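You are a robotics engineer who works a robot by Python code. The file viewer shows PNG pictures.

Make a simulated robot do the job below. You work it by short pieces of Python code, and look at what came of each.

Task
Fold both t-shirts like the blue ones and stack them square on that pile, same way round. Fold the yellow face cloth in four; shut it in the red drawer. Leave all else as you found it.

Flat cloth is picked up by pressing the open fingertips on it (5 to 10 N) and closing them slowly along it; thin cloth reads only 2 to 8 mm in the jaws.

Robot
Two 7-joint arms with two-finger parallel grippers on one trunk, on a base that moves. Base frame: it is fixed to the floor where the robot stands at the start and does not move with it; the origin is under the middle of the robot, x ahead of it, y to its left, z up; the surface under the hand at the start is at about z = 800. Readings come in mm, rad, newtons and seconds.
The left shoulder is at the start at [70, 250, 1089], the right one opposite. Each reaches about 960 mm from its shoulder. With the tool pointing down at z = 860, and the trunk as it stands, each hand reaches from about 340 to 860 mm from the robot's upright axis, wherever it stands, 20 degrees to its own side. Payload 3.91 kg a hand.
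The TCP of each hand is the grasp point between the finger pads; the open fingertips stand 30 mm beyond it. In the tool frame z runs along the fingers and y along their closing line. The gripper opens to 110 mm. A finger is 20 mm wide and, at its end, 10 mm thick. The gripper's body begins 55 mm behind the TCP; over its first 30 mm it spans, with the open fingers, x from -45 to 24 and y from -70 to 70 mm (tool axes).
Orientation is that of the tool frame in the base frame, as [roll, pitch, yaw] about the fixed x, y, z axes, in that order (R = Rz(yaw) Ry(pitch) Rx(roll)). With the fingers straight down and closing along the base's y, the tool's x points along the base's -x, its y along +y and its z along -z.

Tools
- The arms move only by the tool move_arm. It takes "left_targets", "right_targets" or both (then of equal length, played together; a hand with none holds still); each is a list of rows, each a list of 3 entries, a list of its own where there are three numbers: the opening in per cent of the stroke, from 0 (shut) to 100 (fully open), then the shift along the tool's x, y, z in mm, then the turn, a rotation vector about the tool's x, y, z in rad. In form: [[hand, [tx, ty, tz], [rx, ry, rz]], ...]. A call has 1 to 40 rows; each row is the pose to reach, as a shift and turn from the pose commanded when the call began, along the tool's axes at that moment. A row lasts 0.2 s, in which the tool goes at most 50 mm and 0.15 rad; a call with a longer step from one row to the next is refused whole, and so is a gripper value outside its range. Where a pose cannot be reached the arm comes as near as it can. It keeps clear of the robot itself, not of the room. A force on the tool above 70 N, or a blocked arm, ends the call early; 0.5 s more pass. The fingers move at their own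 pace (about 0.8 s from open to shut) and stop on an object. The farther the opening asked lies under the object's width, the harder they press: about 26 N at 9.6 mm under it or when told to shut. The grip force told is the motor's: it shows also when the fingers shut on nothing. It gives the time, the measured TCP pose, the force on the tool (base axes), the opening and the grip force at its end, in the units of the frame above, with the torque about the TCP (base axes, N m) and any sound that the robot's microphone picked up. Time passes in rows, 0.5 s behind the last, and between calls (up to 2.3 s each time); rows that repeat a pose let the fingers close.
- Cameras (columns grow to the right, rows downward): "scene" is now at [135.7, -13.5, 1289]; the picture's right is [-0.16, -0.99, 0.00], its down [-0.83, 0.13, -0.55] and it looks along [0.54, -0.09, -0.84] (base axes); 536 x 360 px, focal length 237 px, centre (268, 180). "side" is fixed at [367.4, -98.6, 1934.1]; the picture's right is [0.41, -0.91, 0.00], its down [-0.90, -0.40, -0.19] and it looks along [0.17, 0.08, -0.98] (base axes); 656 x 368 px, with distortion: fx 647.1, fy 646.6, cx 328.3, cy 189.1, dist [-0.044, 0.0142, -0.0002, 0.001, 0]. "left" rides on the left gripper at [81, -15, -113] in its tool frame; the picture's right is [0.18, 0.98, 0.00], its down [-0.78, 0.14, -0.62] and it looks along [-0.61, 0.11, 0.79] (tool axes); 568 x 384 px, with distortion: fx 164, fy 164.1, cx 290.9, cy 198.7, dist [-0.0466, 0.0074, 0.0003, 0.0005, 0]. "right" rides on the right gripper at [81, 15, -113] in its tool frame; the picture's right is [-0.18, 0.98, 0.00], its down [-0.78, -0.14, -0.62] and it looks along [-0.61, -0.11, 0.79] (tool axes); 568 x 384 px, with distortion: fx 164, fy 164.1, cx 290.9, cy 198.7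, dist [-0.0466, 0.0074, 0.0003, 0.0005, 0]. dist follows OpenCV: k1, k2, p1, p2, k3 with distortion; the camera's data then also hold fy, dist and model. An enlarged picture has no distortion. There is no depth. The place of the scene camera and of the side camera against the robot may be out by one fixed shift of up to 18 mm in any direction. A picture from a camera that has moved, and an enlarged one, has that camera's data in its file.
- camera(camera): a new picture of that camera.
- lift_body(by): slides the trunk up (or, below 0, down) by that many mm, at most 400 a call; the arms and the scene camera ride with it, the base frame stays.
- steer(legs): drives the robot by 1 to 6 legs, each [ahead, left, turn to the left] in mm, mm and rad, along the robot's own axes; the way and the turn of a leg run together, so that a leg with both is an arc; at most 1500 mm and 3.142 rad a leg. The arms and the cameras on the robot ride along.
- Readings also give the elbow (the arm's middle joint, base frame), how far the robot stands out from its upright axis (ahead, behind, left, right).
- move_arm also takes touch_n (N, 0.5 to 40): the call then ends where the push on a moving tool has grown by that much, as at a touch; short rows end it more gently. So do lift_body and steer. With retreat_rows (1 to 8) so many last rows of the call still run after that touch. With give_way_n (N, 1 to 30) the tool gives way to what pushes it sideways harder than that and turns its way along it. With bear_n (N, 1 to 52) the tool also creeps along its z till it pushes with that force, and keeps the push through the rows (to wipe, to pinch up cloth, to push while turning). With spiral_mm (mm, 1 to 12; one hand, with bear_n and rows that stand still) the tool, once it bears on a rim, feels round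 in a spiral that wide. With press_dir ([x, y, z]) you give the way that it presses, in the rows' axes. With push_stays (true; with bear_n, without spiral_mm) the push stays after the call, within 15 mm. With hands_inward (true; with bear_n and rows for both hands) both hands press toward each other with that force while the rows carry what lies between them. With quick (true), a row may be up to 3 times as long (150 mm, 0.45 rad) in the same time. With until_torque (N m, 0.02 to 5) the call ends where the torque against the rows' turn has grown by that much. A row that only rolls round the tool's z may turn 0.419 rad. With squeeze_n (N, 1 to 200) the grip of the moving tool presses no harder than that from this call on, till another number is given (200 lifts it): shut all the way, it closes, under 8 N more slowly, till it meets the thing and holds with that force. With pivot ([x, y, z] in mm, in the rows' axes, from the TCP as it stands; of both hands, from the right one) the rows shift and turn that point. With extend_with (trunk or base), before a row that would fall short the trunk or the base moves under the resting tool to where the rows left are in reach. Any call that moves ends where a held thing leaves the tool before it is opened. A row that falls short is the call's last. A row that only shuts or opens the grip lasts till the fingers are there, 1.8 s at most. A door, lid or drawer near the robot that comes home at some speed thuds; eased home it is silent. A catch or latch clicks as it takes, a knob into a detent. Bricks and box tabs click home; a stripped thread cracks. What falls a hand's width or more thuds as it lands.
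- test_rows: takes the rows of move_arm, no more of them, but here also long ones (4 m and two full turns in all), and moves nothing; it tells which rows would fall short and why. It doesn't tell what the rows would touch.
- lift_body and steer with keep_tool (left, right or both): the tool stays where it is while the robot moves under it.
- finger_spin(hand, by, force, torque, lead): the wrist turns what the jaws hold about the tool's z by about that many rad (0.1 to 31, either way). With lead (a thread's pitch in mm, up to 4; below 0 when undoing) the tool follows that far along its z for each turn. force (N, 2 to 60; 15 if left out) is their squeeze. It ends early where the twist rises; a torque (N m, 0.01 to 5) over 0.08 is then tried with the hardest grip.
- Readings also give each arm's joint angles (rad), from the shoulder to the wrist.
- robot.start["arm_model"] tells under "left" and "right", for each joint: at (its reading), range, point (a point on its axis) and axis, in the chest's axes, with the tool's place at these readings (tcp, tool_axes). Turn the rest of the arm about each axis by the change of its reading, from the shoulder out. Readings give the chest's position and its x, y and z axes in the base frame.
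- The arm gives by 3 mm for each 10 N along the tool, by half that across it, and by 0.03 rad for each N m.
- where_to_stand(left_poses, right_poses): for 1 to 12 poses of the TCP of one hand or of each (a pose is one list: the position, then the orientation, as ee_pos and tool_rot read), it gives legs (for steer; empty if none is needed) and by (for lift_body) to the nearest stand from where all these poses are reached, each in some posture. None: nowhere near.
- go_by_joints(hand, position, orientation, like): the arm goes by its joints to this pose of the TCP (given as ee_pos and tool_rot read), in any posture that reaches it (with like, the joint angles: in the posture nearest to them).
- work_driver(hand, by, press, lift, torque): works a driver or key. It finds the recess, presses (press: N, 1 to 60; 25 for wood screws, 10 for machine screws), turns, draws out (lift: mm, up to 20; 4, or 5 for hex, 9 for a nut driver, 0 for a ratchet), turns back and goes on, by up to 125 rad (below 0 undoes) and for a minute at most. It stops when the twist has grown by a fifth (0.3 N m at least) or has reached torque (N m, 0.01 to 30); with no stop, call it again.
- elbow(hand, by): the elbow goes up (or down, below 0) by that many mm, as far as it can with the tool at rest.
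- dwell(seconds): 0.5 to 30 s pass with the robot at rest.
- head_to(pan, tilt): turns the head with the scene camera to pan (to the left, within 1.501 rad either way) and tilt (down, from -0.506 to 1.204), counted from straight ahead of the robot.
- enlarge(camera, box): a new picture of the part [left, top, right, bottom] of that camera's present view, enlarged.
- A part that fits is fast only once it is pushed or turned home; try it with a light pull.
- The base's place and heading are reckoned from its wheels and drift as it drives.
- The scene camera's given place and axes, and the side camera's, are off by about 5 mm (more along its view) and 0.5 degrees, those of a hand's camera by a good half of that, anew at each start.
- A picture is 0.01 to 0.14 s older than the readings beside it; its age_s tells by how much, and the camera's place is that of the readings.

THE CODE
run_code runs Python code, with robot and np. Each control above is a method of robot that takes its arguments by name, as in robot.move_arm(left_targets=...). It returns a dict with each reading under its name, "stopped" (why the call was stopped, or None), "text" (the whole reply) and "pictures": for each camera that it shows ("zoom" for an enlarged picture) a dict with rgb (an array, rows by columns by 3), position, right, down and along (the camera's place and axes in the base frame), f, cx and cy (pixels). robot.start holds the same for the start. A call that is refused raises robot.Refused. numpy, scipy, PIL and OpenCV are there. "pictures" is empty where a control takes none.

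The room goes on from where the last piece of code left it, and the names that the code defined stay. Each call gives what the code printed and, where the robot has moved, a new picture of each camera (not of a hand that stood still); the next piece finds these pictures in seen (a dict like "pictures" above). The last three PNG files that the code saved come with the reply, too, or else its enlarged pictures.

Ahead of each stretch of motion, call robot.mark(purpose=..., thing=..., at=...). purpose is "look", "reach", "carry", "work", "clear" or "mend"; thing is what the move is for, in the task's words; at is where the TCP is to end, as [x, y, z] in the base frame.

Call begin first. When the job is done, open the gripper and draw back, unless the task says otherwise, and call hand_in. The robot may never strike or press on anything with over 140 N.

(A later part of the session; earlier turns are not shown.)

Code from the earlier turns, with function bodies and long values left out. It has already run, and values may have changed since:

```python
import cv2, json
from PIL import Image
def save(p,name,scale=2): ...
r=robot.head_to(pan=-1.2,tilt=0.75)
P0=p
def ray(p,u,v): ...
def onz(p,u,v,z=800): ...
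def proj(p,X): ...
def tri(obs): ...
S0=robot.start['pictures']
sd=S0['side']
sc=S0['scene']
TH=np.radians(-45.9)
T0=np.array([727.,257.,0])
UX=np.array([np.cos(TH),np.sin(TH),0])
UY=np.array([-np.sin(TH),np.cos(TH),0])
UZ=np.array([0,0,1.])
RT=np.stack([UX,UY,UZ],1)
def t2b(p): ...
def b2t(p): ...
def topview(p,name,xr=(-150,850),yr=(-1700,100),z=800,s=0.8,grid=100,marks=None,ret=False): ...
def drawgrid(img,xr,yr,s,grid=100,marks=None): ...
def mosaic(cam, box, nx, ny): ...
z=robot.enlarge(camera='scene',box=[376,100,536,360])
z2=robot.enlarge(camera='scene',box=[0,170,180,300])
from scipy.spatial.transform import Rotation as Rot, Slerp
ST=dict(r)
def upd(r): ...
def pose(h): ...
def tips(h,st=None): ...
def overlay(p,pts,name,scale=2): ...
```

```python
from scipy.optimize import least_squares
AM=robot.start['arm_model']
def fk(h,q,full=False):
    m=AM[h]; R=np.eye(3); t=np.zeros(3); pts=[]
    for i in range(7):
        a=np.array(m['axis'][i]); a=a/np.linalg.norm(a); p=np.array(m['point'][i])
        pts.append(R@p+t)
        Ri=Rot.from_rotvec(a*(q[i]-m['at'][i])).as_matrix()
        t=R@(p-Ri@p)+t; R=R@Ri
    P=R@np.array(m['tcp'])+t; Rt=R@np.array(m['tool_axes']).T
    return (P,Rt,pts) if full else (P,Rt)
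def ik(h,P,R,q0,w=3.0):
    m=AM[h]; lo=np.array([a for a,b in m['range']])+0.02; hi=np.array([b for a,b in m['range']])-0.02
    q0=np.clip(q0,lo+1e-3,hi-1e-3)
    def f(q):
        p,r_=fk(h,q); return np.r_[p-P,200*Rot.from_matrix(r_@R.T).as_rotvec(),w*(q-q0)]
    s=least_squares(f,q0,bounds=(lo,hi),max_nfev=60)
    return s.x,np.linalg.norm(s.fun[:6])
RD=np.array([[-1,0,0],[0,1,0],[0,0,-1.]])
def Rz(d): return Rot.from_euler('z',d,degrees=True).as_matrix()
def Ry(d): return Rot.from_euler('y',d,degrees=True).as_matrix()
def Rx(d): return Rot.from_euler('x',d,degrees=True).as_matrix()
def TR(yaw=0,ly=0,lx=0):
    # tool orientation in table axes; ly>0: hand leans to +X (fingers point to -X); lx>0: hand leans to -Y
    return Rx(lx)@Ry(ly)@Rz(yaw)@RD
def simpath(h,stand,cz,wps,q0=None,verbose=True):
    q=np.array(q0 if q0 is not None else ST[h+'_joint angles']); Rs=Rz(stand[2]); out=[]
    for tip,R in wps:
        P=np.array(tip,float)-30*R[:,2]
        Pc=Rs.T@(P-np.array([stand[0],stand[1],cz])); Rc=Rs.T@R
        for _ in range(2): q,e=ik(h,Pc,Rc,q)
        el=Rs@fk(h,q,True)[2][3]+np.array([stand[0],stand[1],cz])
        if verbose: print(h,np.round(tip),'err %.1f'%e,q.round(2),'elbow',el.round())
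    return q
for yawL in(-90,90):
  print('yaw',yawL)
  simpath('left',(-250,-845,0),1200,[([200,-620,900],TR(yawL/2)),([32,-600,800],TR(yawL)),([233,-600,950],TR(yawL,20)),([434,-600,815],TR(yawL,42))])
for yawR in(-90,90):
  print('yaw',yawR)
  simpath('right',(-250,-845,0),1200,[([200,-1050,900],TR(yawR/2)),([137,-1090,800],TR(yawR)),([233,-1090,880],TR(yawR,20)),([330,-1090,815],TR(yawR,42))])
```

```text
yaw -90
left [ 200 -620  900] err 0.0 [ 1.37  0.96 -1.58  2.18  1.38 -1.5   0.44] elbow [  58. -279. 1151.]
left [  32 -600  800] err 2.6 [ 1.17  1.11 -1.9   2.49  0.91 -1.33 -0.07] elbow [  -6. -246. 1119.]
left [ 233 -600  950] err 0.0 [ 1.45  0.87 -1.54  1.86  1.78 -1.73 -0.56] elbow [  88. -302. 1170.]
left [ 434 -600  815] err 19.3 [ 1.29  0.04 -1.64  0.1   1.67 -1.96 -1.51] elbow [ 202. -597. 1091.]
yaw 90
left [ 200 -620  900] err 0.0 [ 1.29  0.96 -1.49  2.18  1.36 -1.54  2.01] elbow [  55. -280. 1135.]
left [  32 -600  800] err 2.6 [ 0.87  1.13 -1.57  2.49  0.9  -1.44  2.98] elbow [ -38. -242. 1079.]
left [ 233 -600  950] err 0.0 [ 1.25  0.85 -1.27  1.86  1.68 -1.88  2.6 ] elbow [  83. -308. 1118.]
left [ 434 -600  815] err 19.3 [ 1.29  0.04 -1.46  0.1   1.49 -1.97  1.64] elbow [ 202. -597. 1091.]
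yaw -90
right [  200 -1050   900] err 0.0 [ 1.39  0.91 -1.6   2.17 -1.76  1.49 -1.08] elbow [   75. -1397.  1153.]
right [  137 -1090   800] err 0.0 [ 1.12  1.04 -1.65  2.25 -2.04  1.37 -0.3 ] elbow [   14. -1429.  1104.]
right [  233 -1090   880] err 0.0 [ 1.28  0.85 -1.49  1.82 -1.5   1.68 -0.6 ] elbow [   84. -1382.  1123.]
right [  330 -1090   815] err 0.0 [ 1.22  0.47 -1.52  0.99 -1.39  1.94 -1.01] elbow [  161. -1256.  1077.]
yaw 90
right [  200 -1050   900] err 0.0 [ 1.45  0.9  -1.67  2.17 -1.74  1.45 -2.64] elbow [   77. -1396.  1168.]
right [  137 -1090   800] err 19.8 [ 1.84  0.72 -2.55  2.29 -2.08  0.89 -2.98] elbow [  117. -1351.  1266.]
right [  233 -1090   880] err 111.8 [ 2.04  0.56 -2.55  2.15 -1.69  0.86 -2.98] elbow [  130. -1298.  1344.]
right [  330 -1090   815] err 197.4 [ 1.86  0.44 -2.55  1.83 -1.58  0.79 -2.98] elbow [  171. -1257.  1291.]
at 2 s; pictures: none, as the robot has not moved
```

```python
def base_t():
    x,y,h=ST['robot x, y, heading']; p=b2t([x,y,0]); return np.array([p[0],p[1],np.degrees(h-TH)])
def leg_to(X,Y,H):
    x,y,h=base_t(); d=Rz(-h)[:2,:2]@np.array([X-x,Y-y]); a=np.radians(H-h)
    if abs(a)<1e-4: return [float(d[0]),float(d[1]),0.0]
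    V=np.array([[np.sin(a),-(1-np.cos(a))],[1-np.cos(a),np.sin(a)]])/a
    v=np.linalg.solve(V,d); return [float(v[0]),float(v[1]),float(a)]
def tip(h):
    p,R=pose(h); return b2t(p+30*R[:,2])
def toolR(h): return RT.T@pose(h)[1]
def rep(r=None):
    if r is not None:
        upd(r)
        if r.get('stopped'): print('STOPPED',r['stopped'])
        ex=[l for l in r['text'].split('\n') if not any(l.startswith(k) for k in('t:','left_','right_','trunk','robot x','stands','chest','head'))]
        if ex: print(ex)
    for h in('left','right'):
        print(h,'tip',tip(h).round(1),'z',toolR(h)[:,2].round(2),'w',ST[h+'_width'],'gf',ST[h+'_grip_force'],'F',(np.array(ST[h+'_wrist_force'])@RT).round(1),'q',np.round(ST[h+'_joint angles'],2),'el',b2t(ST[h+'_elbow']).round())
    print('base',base_t().round(1),'chest z',ST['chest position'][2],'t',ST['t'])
simpath('left',(-200,-845,0),1240,[([200,-620,900],TR(-45)),([32,-600,800],TR(-90)),([233,-600,950],TR(-90,20)),([434,-600,815],TR(-90,38))])
simpath('right',(-200,-845,0),1240,[([200,-1050,900],TR(-45)),([137,-1090,800],TR(-90)),([233,-1090,880],TR(-90,20)),([330,-1090,815],TR(-90,38))])
robot.mark(purpose="reach", thing="orange t-shirt", at=t2b([280,-694,1091]).tolist())
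rep(robot.lift_body(by=150))
rep(robot.steer(legs=[leg_to(-200,-845,0)]))
rep(robot.head_to(pan=-0.2,tilt=0.95))
```

```text
left [ 200 -620  900] err 0.0 [ 1.3   0.99 -1.67  2.29  1.25 -1.43  0.54] elbow [  92. -270. 1177.]
left [  32 -600  800] err 7.4 [ 1.09  1.08 -2.06  2.49  0.69 -1.27  0.04] elbow [  45. -251. 1139.]
left [ 233 -600  950] err 0.0 [ 1.42  0.93 -1.63  2.    1.73 -1.62 -0.5 ] elbow [ 118. -285. 1203.]
left [ 434 -600  815] err 0.0 [ 1.25  0.28 -1.66  0.6   1.75 -1.85 -1.24] elbow [ 236. -503. 1117.]
right [  200 -1050   900] err 0.0 [ 1.28  0.94 -1.63  2.28 -1.9   1.46 -0.99] elbow [  108. -1406.  1167.]
right [  137 -1090   800] err 0.0 [ 0.97  1.06 -1.67  2.31 -2.22  1.33 -0.23] elbow [   41. -1434.  1120.]
right [  233 -1090   880] err 0.0 [ 1.16  0.91 -1.48  1.94 -1.59  1.63 -0.54] elbow [  108. -1397.  1139.]
right [  330 -1090   815] err 0.0 [ 1.13  0.58 -1.5   1.24 -1.45  1.82 -0.89] elbow [  179. -1299.  1096.]
left tip [ -94.9 -250.3 1060.8] z [-0. -0. -1.] w 110.0 gf 0.1 F [ 0.1 -0.3  0. ] q [ 1.53  0.74 -1.4   2.09  1.61 -1.71  1.35] el [-420.  -77. 1230.]
right tip [  82.2 -572.4 1142.3] z [-0.01 -0.   -1.  ] w 110.0 gf 0.0 F [-0.   0.1  0.1] q [ 1.76  0.94 -1.35  2.37 -1.21  1.74 -1.66] el [ 302. -862. 1292.]
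base [-319.6 -699.4   46. ] chest z 1239.5 t 4.0
left tip [ 279.5 -703.2 1061.2] z [-0. -0. -1.] w 110.0 gf 0.0 F [ 0.1 -0.1  0.1] q [ 1.53  0.74 -1.4   2.09  1.62 -1.71  1.35] el [ 184. -349. 1230.]
right tip [  166.5 -1052.5  1142.9] z [-0.  0. -1.] w 110.0 gf 0.1 F [-0.1  0.2 -0.2] q [ 1.76  0.93 -1.35  2.37 -1.21  1.74 -1.66] el [  105. -1414.  1293.]
base [-2.041e+02 -8.518e+02 -7.000e-01] chest z 1239.3 t 6.7
left tip [ 279.7 -704.6 1061.2] z [-0. -0. -1.] w 110.0 gf 0.0 F [ 0.1 -0.1  0. ] q [ 1.53  0.74 -1.4   2.09  1.62 -1.71  1.35] el [ 184. -349. 1230.]
right tip [  166.5 -1053.9  1142.6] z [-0.  0. -1.] w 110.0 gf 0.1 F [ 0.1  0.1 -0.3] q [ 1.76  0.93 -1.35  2.37 -1.21  1.74 -1.66] el [  106. -1413.  1293.]
base [-2.041e+02 -8.518e+02 -7.000e-01] chest z 1239.5 t 8.4
at 8 s; pictures: scene, right, left, side
```

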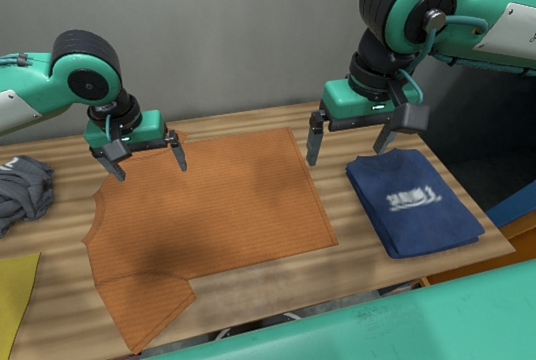

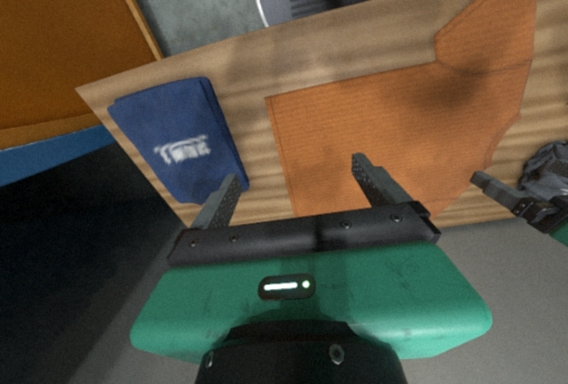

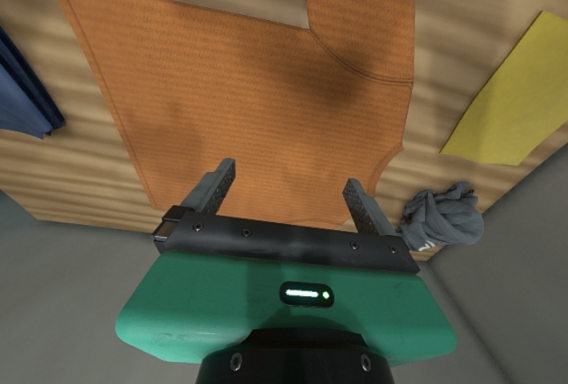

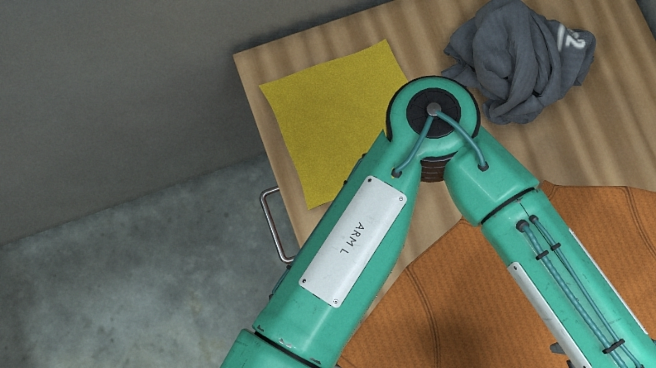

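```python
def hires(cam='scene',box=None,nx=3,ny=3):
    # one large undistorted picture of the camera, stitched from enlarged tiles
    full={'scene':(536,360),'side':(656,368),'left':(568,384),'right':(568,384)}[cam]
    box=box or [0,0,full[0],full[1]]
    ts=mosaic(cam,box,nx,ny)
    return ts
def topm(ts,name=None,xr=(-100,800),yr=(-1620,-20),z=800,s=0.9,grid=100,marks=None,shift=None):
    if isinstance(ts,dict): ts=[ts]
    W=int((yr[1]-yr[0])*s);H=int((xr[1]-xr[0])*s)
    cc,rr=np.meshgrid(np.arange(W),np.arange(H))
    B=t2b(np.stack([xr[1]-rr/s,yr[1]-cc/s,np.full(cc.shape,float(z))],-1))
    out=np.zeros((H,W,3),np.uint8); best=np.full((H,W),-1.0)
    for p in ts:
        uv=np.nan_to_num(proj(p,B),nan=-10).astype(np.float32); h_,w_=p['rgb'].shape[:2]
        m=np.minimum(np.minimum(uv[...,0],w_-uv[...,0]),np.minimum(uv[...,1],h_-uv[...,1]))
        img=cv2.remap(np.ascontiguousarray(p['rgb']).astype(np.uint8),uv[...,0]-0.5,uv[...,1]-0.5,cv2.INTER_LINEAR,borderMode=cv2.BORDER_REPLICATE)
        k=m>best; out[k]=img[k]; best[k]=m[k]
    if name: Image.fromarray(drawgrid(out,xr,yr,s,grid,marks)).save(name)
    return out
H1=hires('scene',[0,90,536,360],4,3)
V1=dict(seen)
_=topm(H1,'a.png'); _=topm(seen['right'],'b.png'); _=topm(seen['left'],'c.png')
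```

```text
at 8 s; pictures: a.png, b.png, c.png
```

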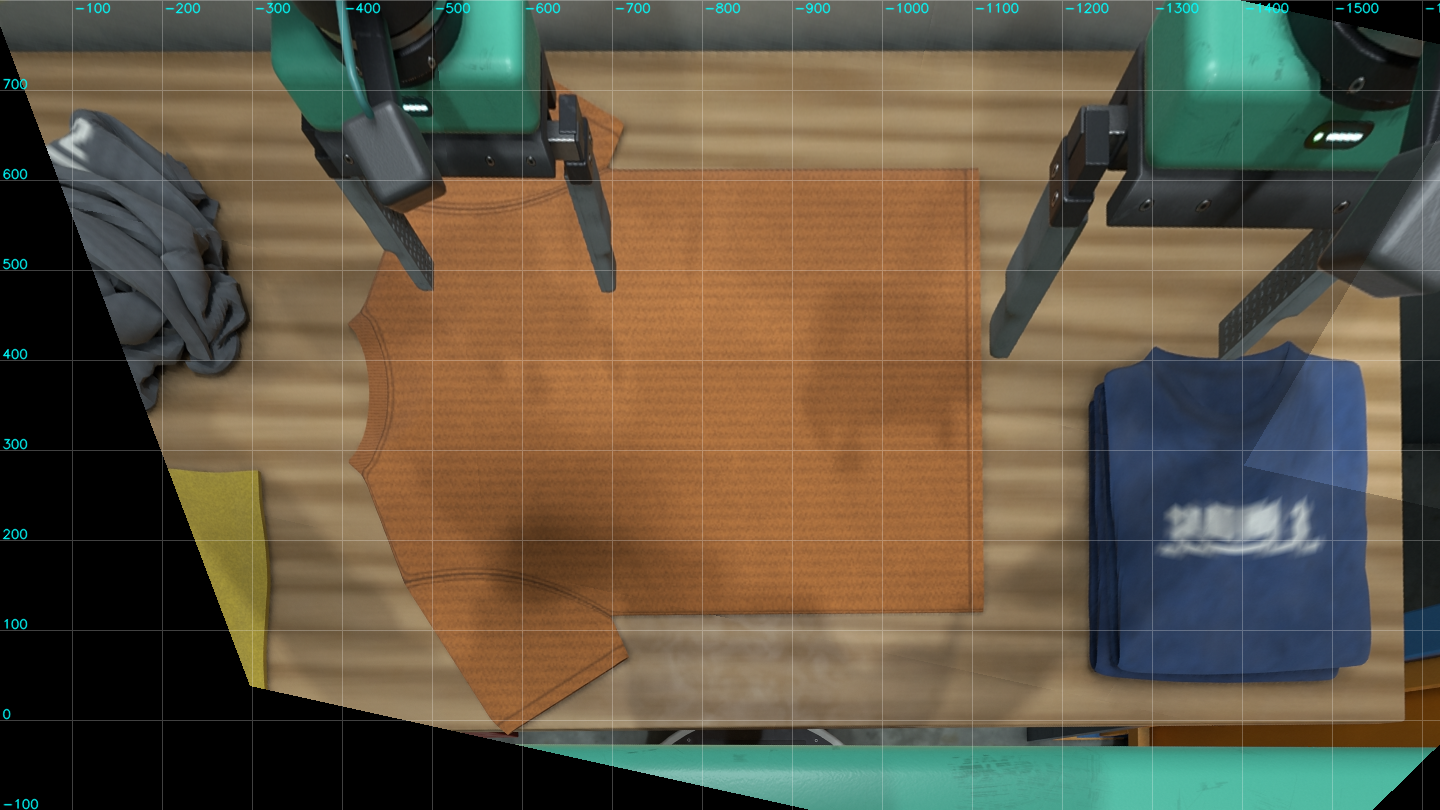

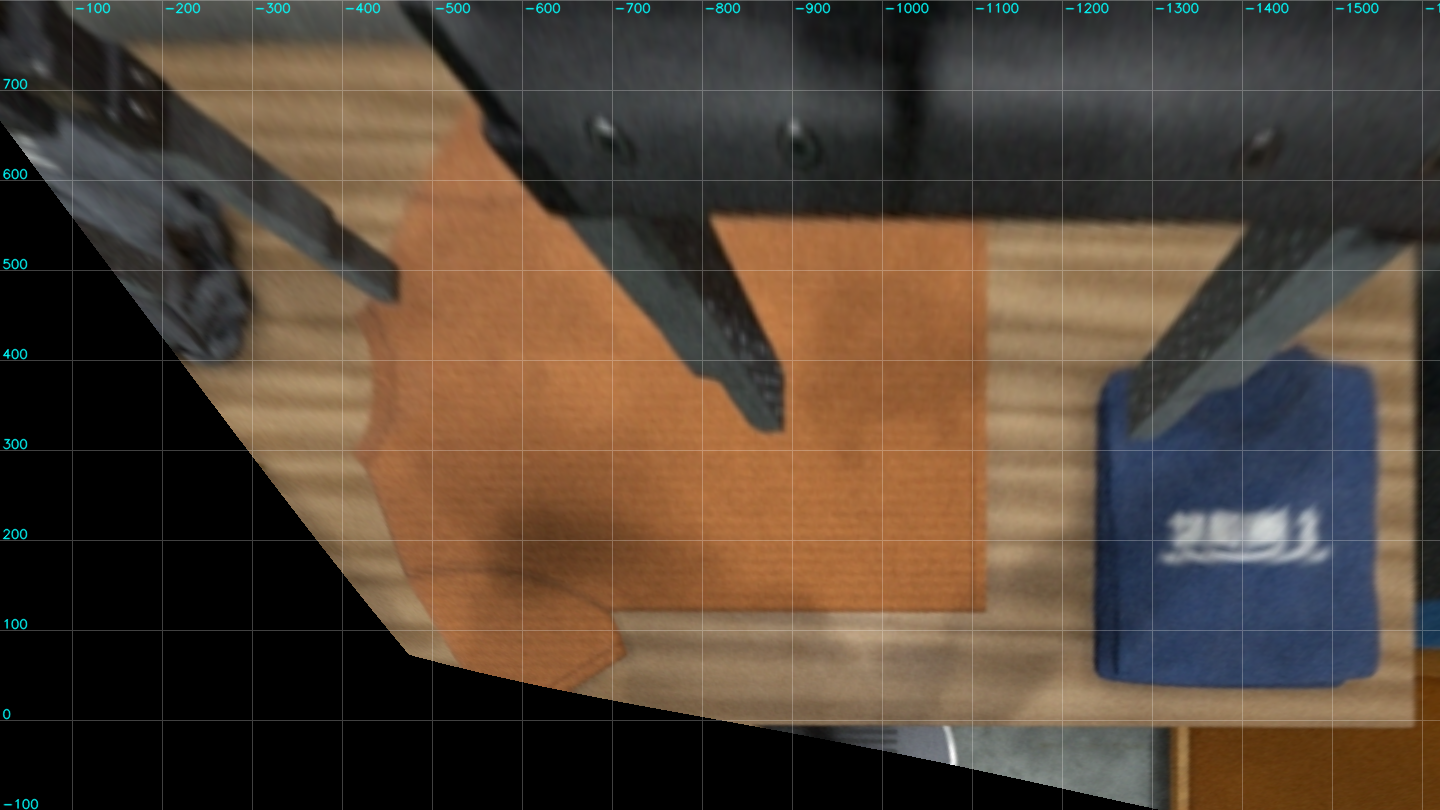

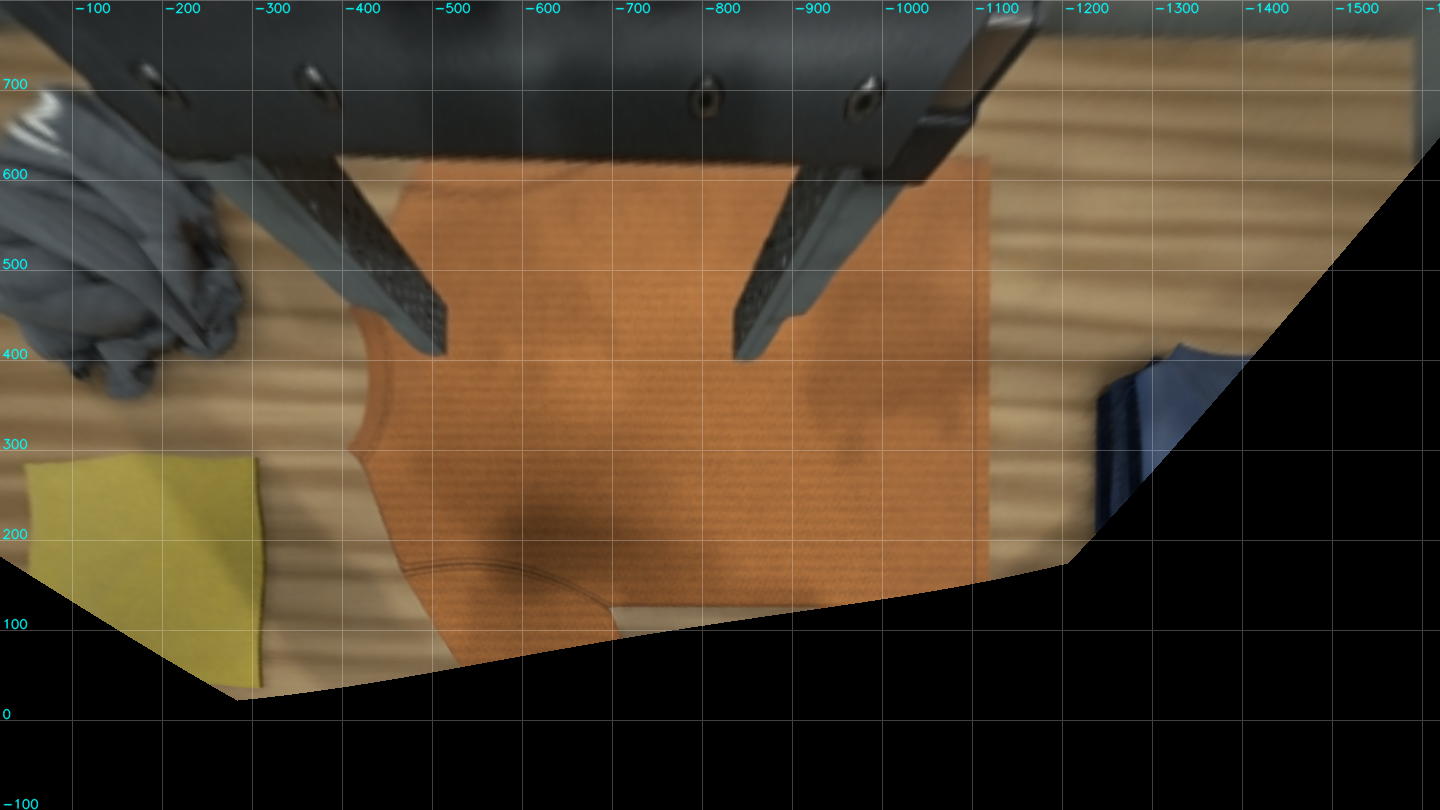

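```python
from scipy.interpolate import PchipInterpolator
def cur(h): return (tip(h),toolR(h),ST[h+'_width']/1.1)
GR={'left':100.,'right':100.}
def curve(h,wps,ts=None):
    # wps: list of (tip, R, grip %); returns f(s), s in 0..1, starting at the present pose
    c=cur(h); W=[(c[0],c[1],GR[h])]+list(wps)
    P=np.array([w[0] for w in W],float); G=np.array([w[2] for w in W],float); Rs=Rot.from_matrix([w[1] for w in W])
    if ts is None:
        d=np.maximum(np.linalg.norm(np.diff(P,axis=0),axis=1),300*(Rs[1:]*Rs[:-1].inv()).magnitude())+1e-3
        ts=np.r_[0,np.cumsum(d)]/d.sum(); ts[-1]=1
    else: ts=np.r_[0,ts]
    fp=PchipInterpolator(ts,P); fg=PchipInterpolator(ts,G); sl=Slerp(ts,Rs)
    return lambda s:(fp(s),sl(min(max(s,0),1)).as_matrix(),float(np.clip(fg(s),0,100)))
def torow(h,tp,R,g):
    p0,R0=pose(h); Rb=RT@R; P=t2b(tp)-30*Rb[:,2]
    return [float(g),(R0.T@(P-p0)).tolist(),Rot.from_matrix(R0.T@Rb).as_rotvec().tolist()]
def ease(u,a=0.25):
    v=1/(1-a)
    return v*u*u/(2*a) if u<a else (1-v*(1-u)**2/(2*a) if u>1-a else v*(u-a/2))
def stepmax(rows):
    P=np.array([[0,0,0]]+[r_[1] for r_ in rows]); Q=Rot.from_rotvec([[0,0,0]]+[r_[2] for r_ in rows])
    return np.linalg.norm(np.diff(P,axis=0),axis=1).max(),(Q[1:]*Q[:-1].inv()).magnitude().max()
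def mkrows(fs,vmax=46,wmax=0.14,nmin=2,a=0.25):
    for n in range(nmin,41):
        out={h:[torow(h,*f(ease((i+1)/n,a))) for i in range(n)] for h,f in fs.items()}
        if all(stepmax(r_)[0]<=vmax and stepmax(r_)[1]<=wmax for r_ in out.values()): return out
    raise ValueError('too long')
def play(out,test=False,quiet=False,**kw):
    args={h+'_targets':r_ for h,r_ in out.items()}
    if test:
        print(robot.test_rows(**args)['text']); return
    r=robot.move_arm(**args,**kw)
    for h in out: GR[h]=out[h][-1][0]
    if quiet and not r.get('stopped'): upd(r)
    else: rep(r)
    return r
def go(L=None,R=None,ts=None,test=False,vmax=46,wmax=0.14,nmin=2,a=0.25,**kw):
    fs={h:curve(h,w,ts) for h,w in(('left',L),('right',R)) if w}
    return play(mkrows(fs,vmax,wmax,nmin,a),test,**kw)
go(L=[([60,-605,900],TR(-80),45),([38,-597,830],TR(-90),36)],R=[([145,-1088,900],TR(-80),45),([142,-1092,830],TR(-90),36)],ts=[0.8,1],test=True)
go(L=[([60,-605,900],TR(-80),45),([38,-597,800],TR(-90),36)],test=True)
```

```text
left hand would fall short: row 8, 9, 10, 11, 12, 13, 14, 15, 16, 17 (row 8: joint 4 at its end (1 is at the shoulder); short by 24.0 mm and 0.105 rad; the last pose is in reach with the trunk moved by 50.0 mm; with extend_with the robot looks for a place from which the rows are in reach)
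left hand would fall short: row 8, 9, 10, 11, 12, 13, 14, 15, 16, 17 (row 8: joint 4 at its end (1 is at the shoulder); short by 25.0 mm and 0.105 rad; the last pose is in reach with the trunk moved by 50.0 mm; with extend_with the robot looks for a place from which the rows are in reach)
at 8 s; pictures: scene, side
```

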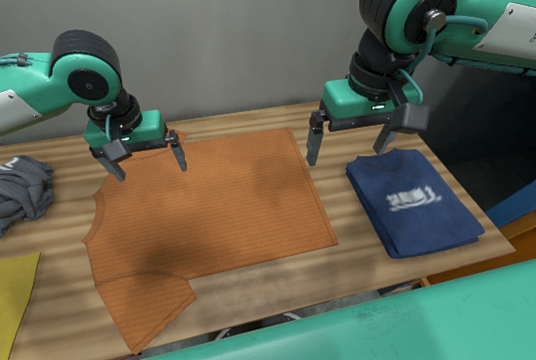

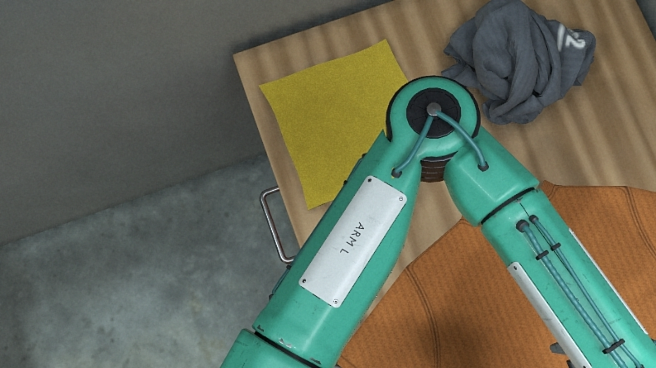

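```python
robot.mark(purpose="reach", thing="orange t-shirt, near sleeve and hem corner", at=t2b([38,-597,860]).tolist())
upd(robot.lift_body(by=50))
Lw=[([130,-630,900],TR(-70),50),([38,-597,828],TR(-90),36)]; Rw=[([175,-1080,900],TR(-70),50),([142,-1092,828],TR(-90),36)]
go(L=Lw,R=Rw,ts=[0.7,1],test=True)
```

```text
every row is in reach
at 10 s; pictures: scene, right, left, side
```

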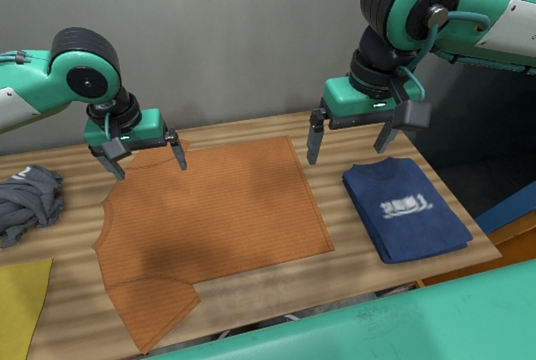

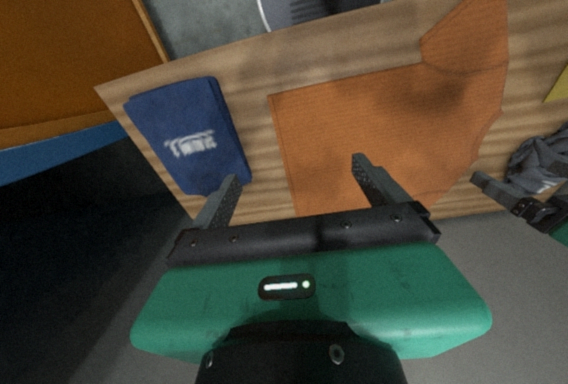

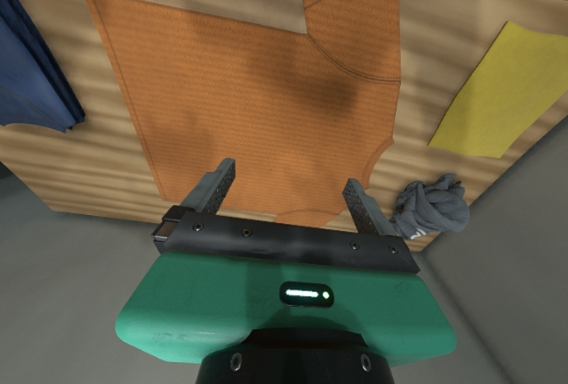

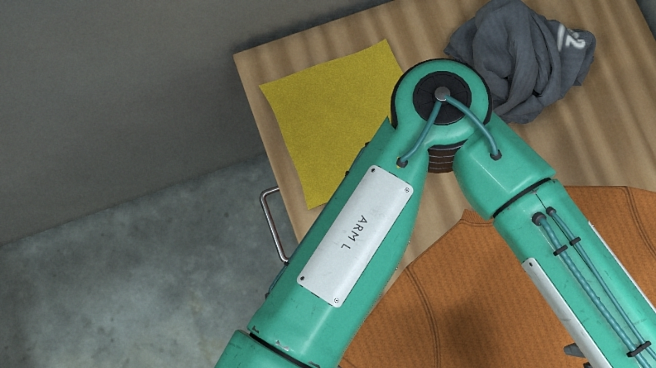

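```python
r=go(L=Lw,R=Rw,ts=[0.7,1])
```

```text
["left joints allow a turn about the tool's z of: [3.316, -3.142]", "right joints allow a turn about the tool's z of: [4.189, -3.142]"]
left tip [  37.  -596.1  828.3] z [ 0.  0. -1.] w 40.1 gf 0.1 F [-0.1 -0.   0.4] q [ 0.97  1.12 -1.99  2.48  0.61 -1.26  0.02] el [  28. -248. 1177.]
right tip [  141.  -1092.3   828.7] z [ 0. -0. -1.] w 40.1 gf 0.1 F [0.1 0.1 0.1] q [ 1.    1.02 -1.75  2.26 -2.24  1.29 -0.22] el [   47. -1431.  1165.]
base [-2.041e+02 -8.518e+02 -7.000e-01] chest z 1289.8 t 14.0
at 14 s; pictures: scene, right, left, side
```

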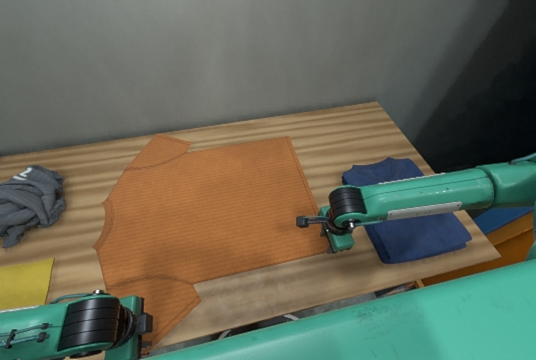

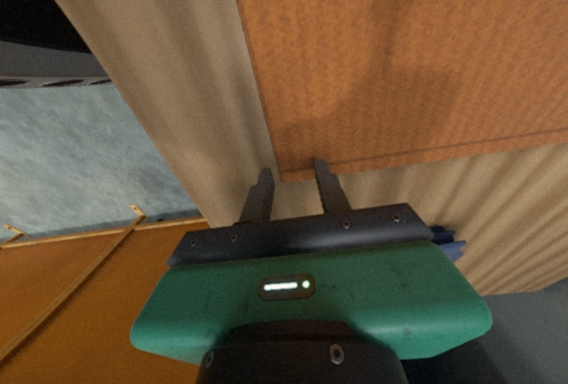

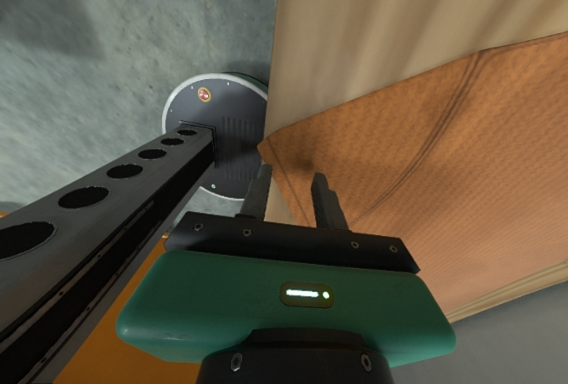

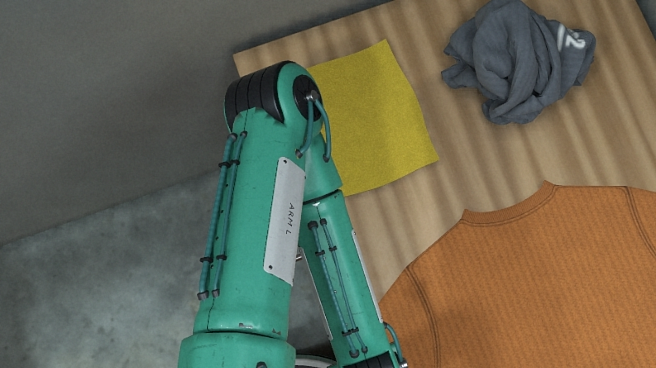

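```python
def handtop(h,name,z=802,half=110,s=3,c=None,p=None):
    t=tip(h) if c is None else c; p=p or seen[h]
    mk=[b2t(x) for x in tips(h)]
    topm(p,name,xr=(t[0]-half,t[0]+half),yr=(t[1]-half,t[1]+half),z=z,s=s,grid=20,marks=mk)
def side_by_side(names,out):
    ims=[np.array(Image.open(n).convert('RGB')) for n in names]; H=max(i.shape[0] for i in ims)
    Image.fromarray(np.hstack([np.pad(i,((0,H-i.shape[0]),(0,4),(0,0))) for i in ims])).save(out)
import os
os.makedirs('/tmp/w',exist_ok=True)
def hands(z=802,out='a.png',**k):
    for h in('left','right'):
        p=robot.enlarge(camera=h,box=[150,60,440,256])['pictures']['zoom']
        handtop(h,'/tmp/w/%s.png'%h,z=z,p=p,**k)
    side_by_side(['/tmp/w/left.png','/tmp/w/right.png'],out)
hands()
pl=seen['left']
for z in (300,): print('column foot',b2t(onz(pl,214,127,z)).round(),b2t(onz(pl,216,165,z)).round(),b2t(onz(pl,178,122,z)).round())
H2=hires('scene',[60,90,420,330],3,3); _=topm(H2,'b.png')
```

```text
column foot [-244. -733.  300.] [-251. -900.  300.] [-383. -736.  300.]
at 14 s; pictures: right.png, a.png, b.png
```

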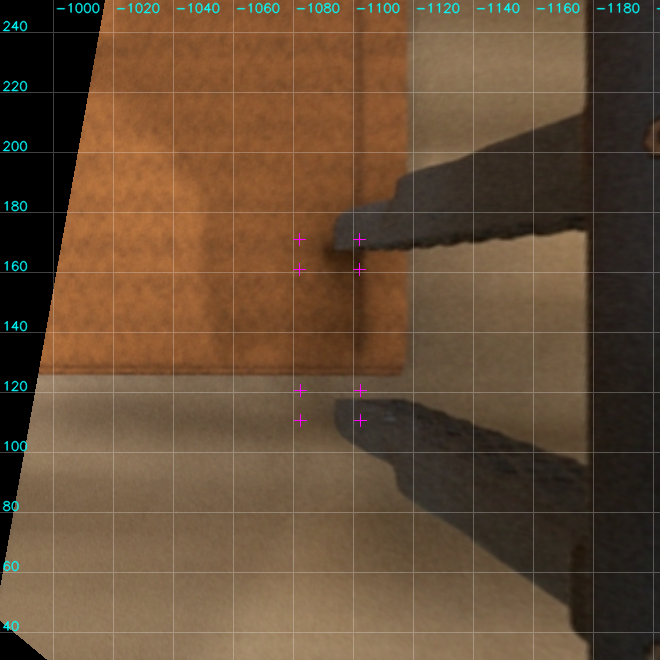

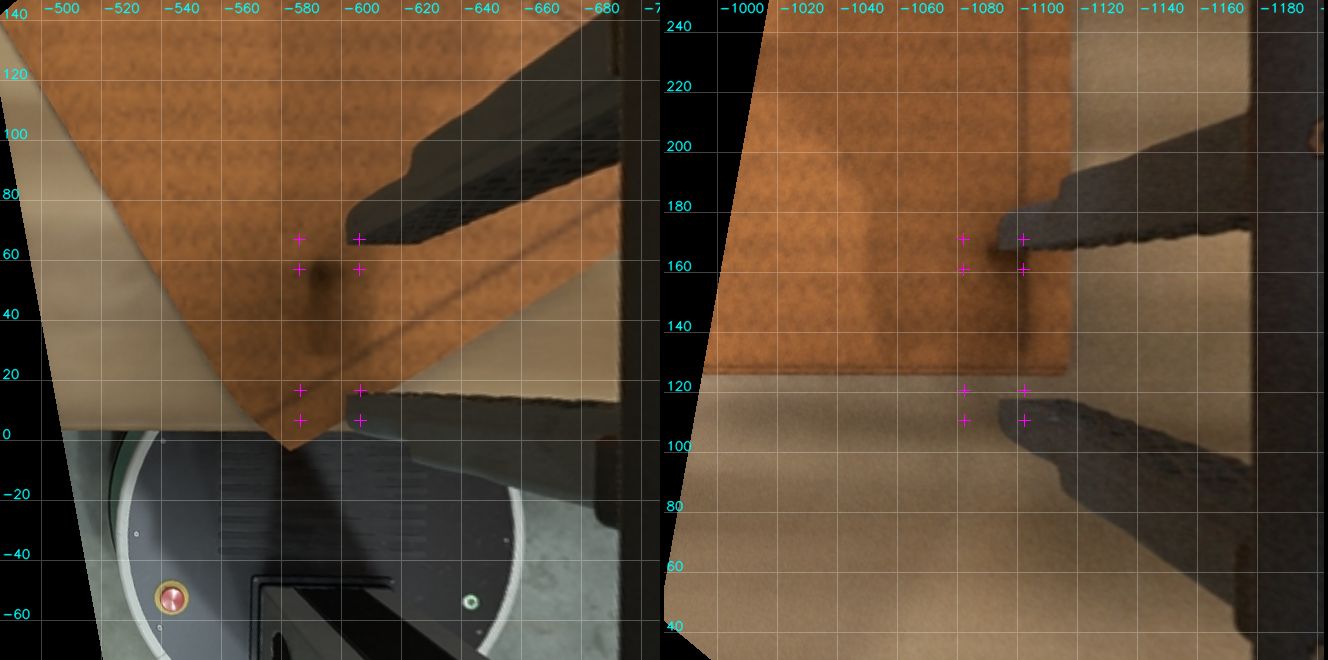

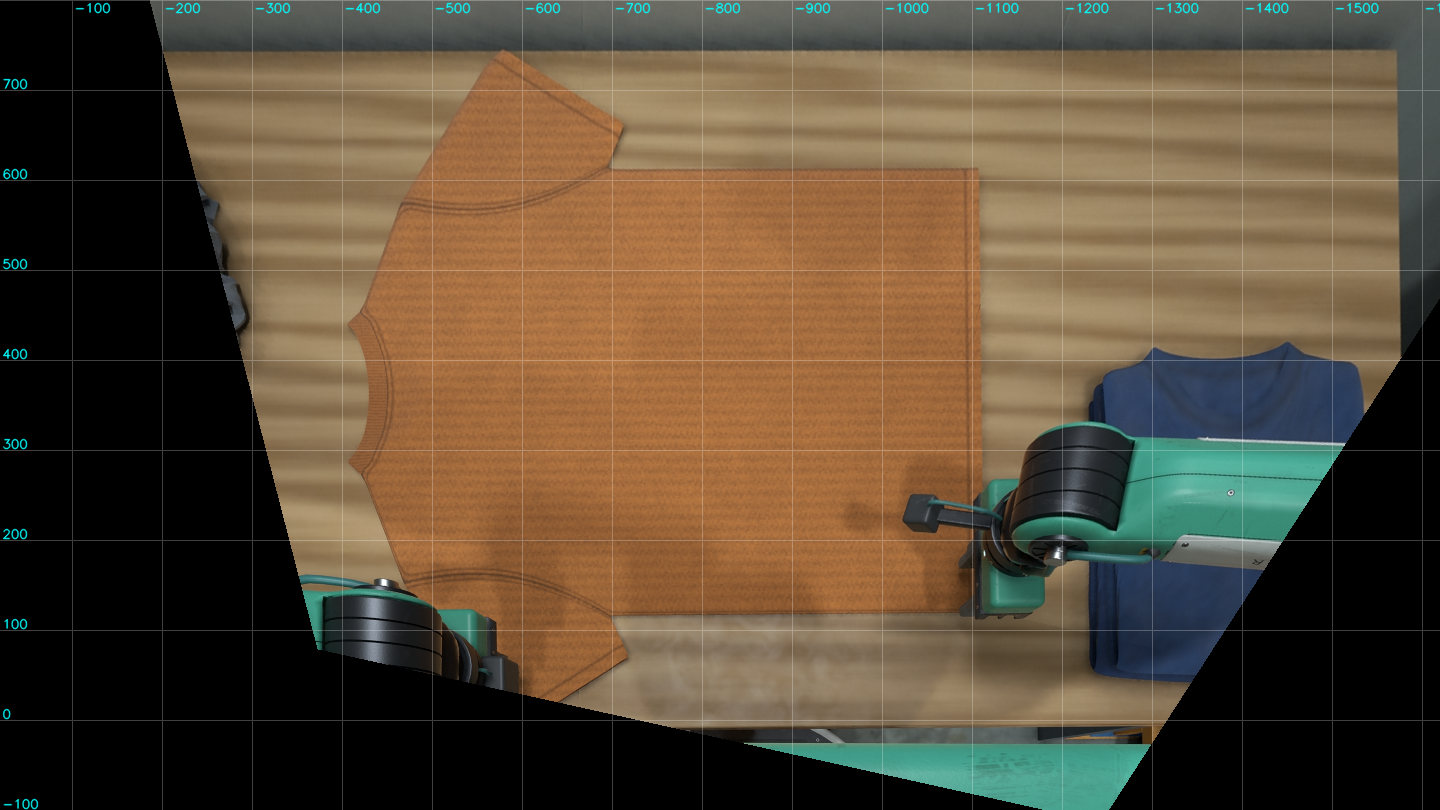

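```python
def pinch(hs,n=7,force=7,pre=3):
    out={h:[[float(GR[h]),[0,0,0],[0,0,0]]]*pre+[[float(GR[h]*(1-(i+1)/n)),[0,0,0],[0,0,0]] for i in range(n)]+[[0,[0,0,0],[0,0,0]]] for h in hs}
    return play(out,bear_n=force)
go(L=[([40,-589,807],TR(-90),36)],R=[([155,-1096,807],TR(-90),36)],quiet=True)
r=pinch(['left','right'])
for h in('left','right'): robot.enlarge(camera=h,box=[220,110,370,230])
```

```text
["left joints allow a turn about the tool's z of: [3.316, -3.316]", "right joints allow a turn about the tool's z of: [4.189, -3.142]"]
left tip [  40.2 -589.5  801.3] z [ 0.   -0.01 -1.  ] w 4.0 gf 25.7 F [ 1.1 -0.2  7.1] q [ 0.94  1.12 -2.    2.4   0.58 -1.2  -0.01] el [  24. -249. 1171.]
right tip [  155.4 -1095.4   802.6] z [ 0.  0. -1.] w 7.6 gf 3.5 F [-0.6  0.8  7.2] q [ 1.    1.   -1.77  2.18 -2.26  1.22 -0.24] el [   52. -1426.  1159.]
base [-2.041e+02 -8.518e+02 -7.000e-01] chest z 1289.8 t 23.4
at 23 s; pictures: scene, right, left, side, 046_zoom.png, 047_zoom.png
```

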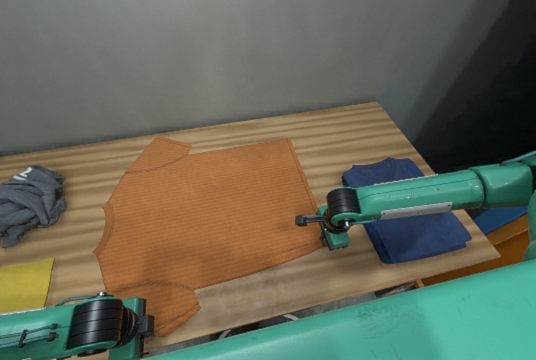

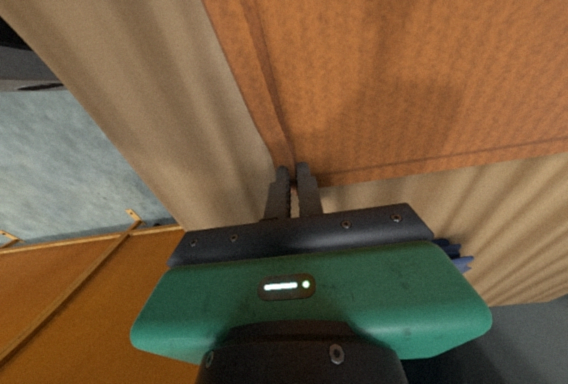

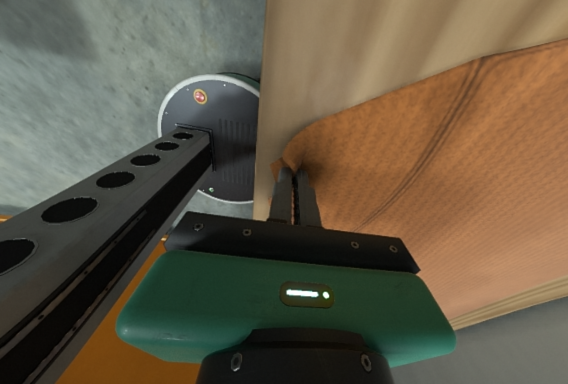

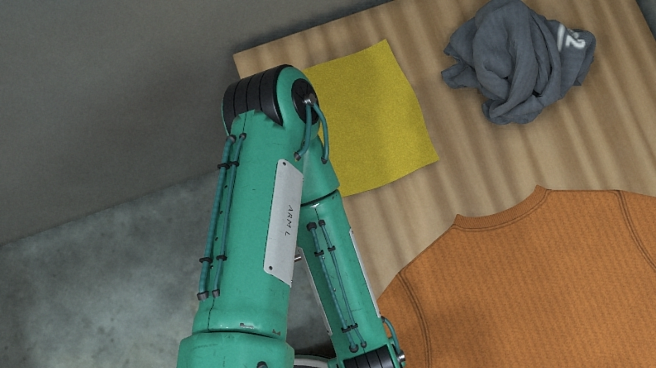

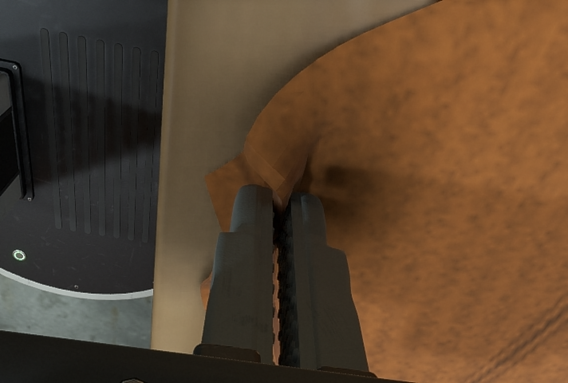

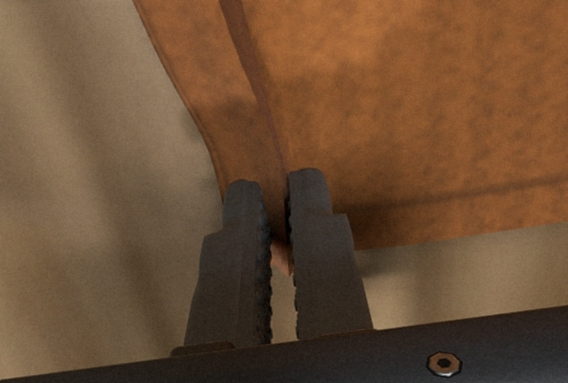

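```python
r=robot.camera(camera='scene'); rep(r) if 'left_width' in r else print(r.keys())
H2=hires('scene',[60,90,420,330],3,3); _=topm(H2,'b.png',xr=(-50,800),yr=(-1250,-300),s=1.2,grid=50)
```

```text
dict_keys(['stopped', 'text', 'taken', 'pictures'])
at 23 s; pictures: b.png
```

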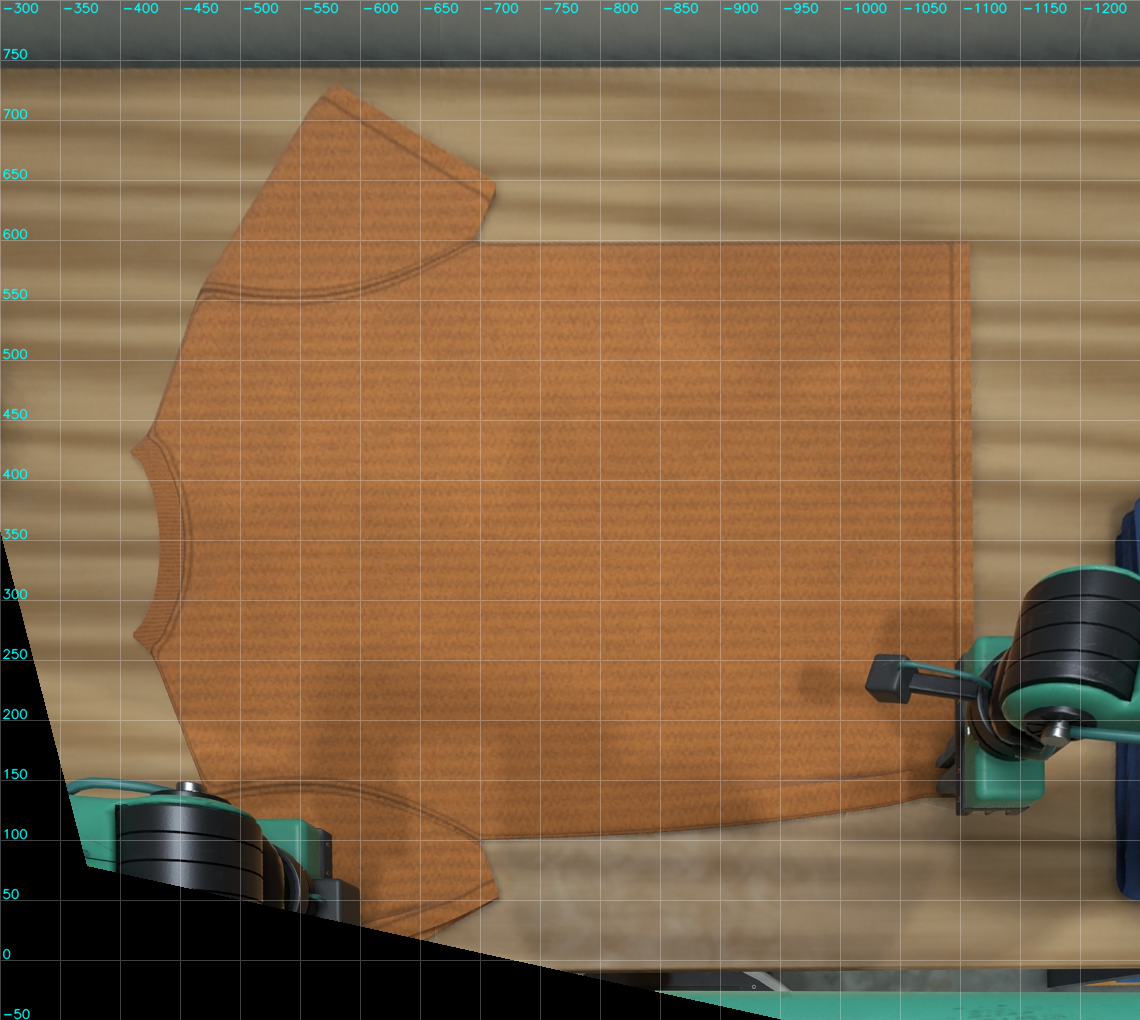

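```python
def arc(h,end,height,Rend,Rmid=None):
    p0,R0,_=cur(h); end=np.array(end,float); sl=Slerp([0,1],Rot.from_matrix([R0,Rend]))
    def f(s):
        th=np.pi*s; k=(1-np.cos(th))/2
        p=p0+(end-p0)*k; p[2]+=height*np.sin(th)
        return p,sl(min(1,max(0,s))).as_matrix(),0.
    return f
robot.mark(purpose="work", thing="orange t-shirt, fold near side in", at=t2b([403,-589,843]).tolist())
out=mkrows({'left':arc('left',[386,-589,819],120,TR(-90,35)),'right':arc('right',[270,-1096,819],38,TR(-90,35))},nmin=16)
play(out,test=True)
r=play(out)
```

```text
every row is in reach
["left joints allow a turn about the tool's z of: [1.92, -4.189]", "right joints allow a turn about the tool's z of: [3.84, -2.094]"]
left tip [ 385.8 -588.5  815.9] z [-0.57 -0.   -0.82] w 3.8 gf 26.3 F [-0.2  0.1  1.8] q [ 1.21  0.49 -1.72  0.97  1.78 -1.66 -1.08] el [ 211. -433. 1159.]
right tip [  269.7 -1096.1   816.8] z [-0.58  0.   -0.82] w 4.2 gf 26.0 F [-0.4 -0.1 -0.5] q [ 1.12  0.67 -1.66  1.45 -1.45  1.61 -0.81] el [  152. -1336.  1147.]
base [-2.041e+02 -8.518e+02 -7.000e-01] chest z 1289.4 t 28.0
at 28 s; pictures: scene, right, left, side
```

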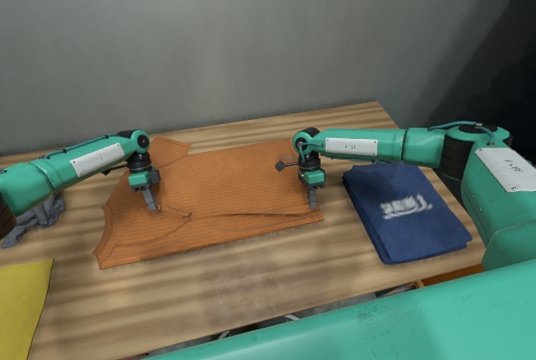

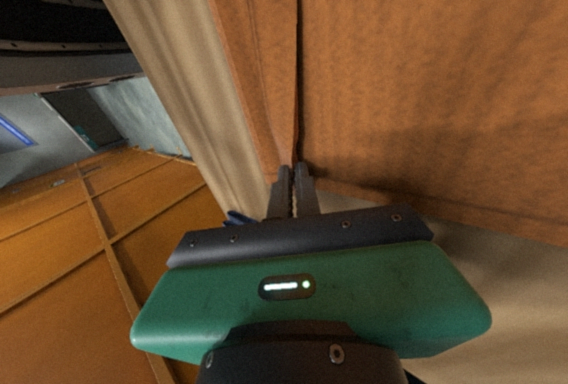

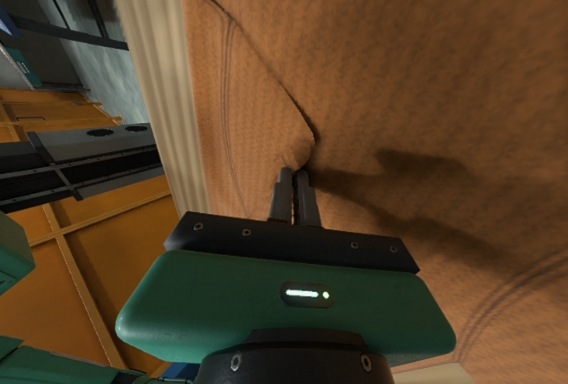

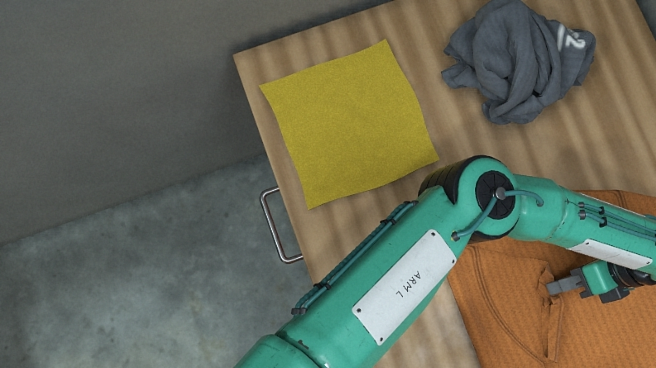

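```python
def look(name='b.png',box=[60,90,420,330],xr=(-50,800),yr=(-1250,-300),s=1.2,z=803,n=(3,3),grid=50,marks=None):
    global HH
    HH=hires('scene',box,*n); return topm(HH,name,xr=xr,yr=yr,s=s,grid=grid,z=z,marks=marks)
_=look(xr=(100,650),s=1.5)
```

```text
at 28 s; pictures: b.png
```

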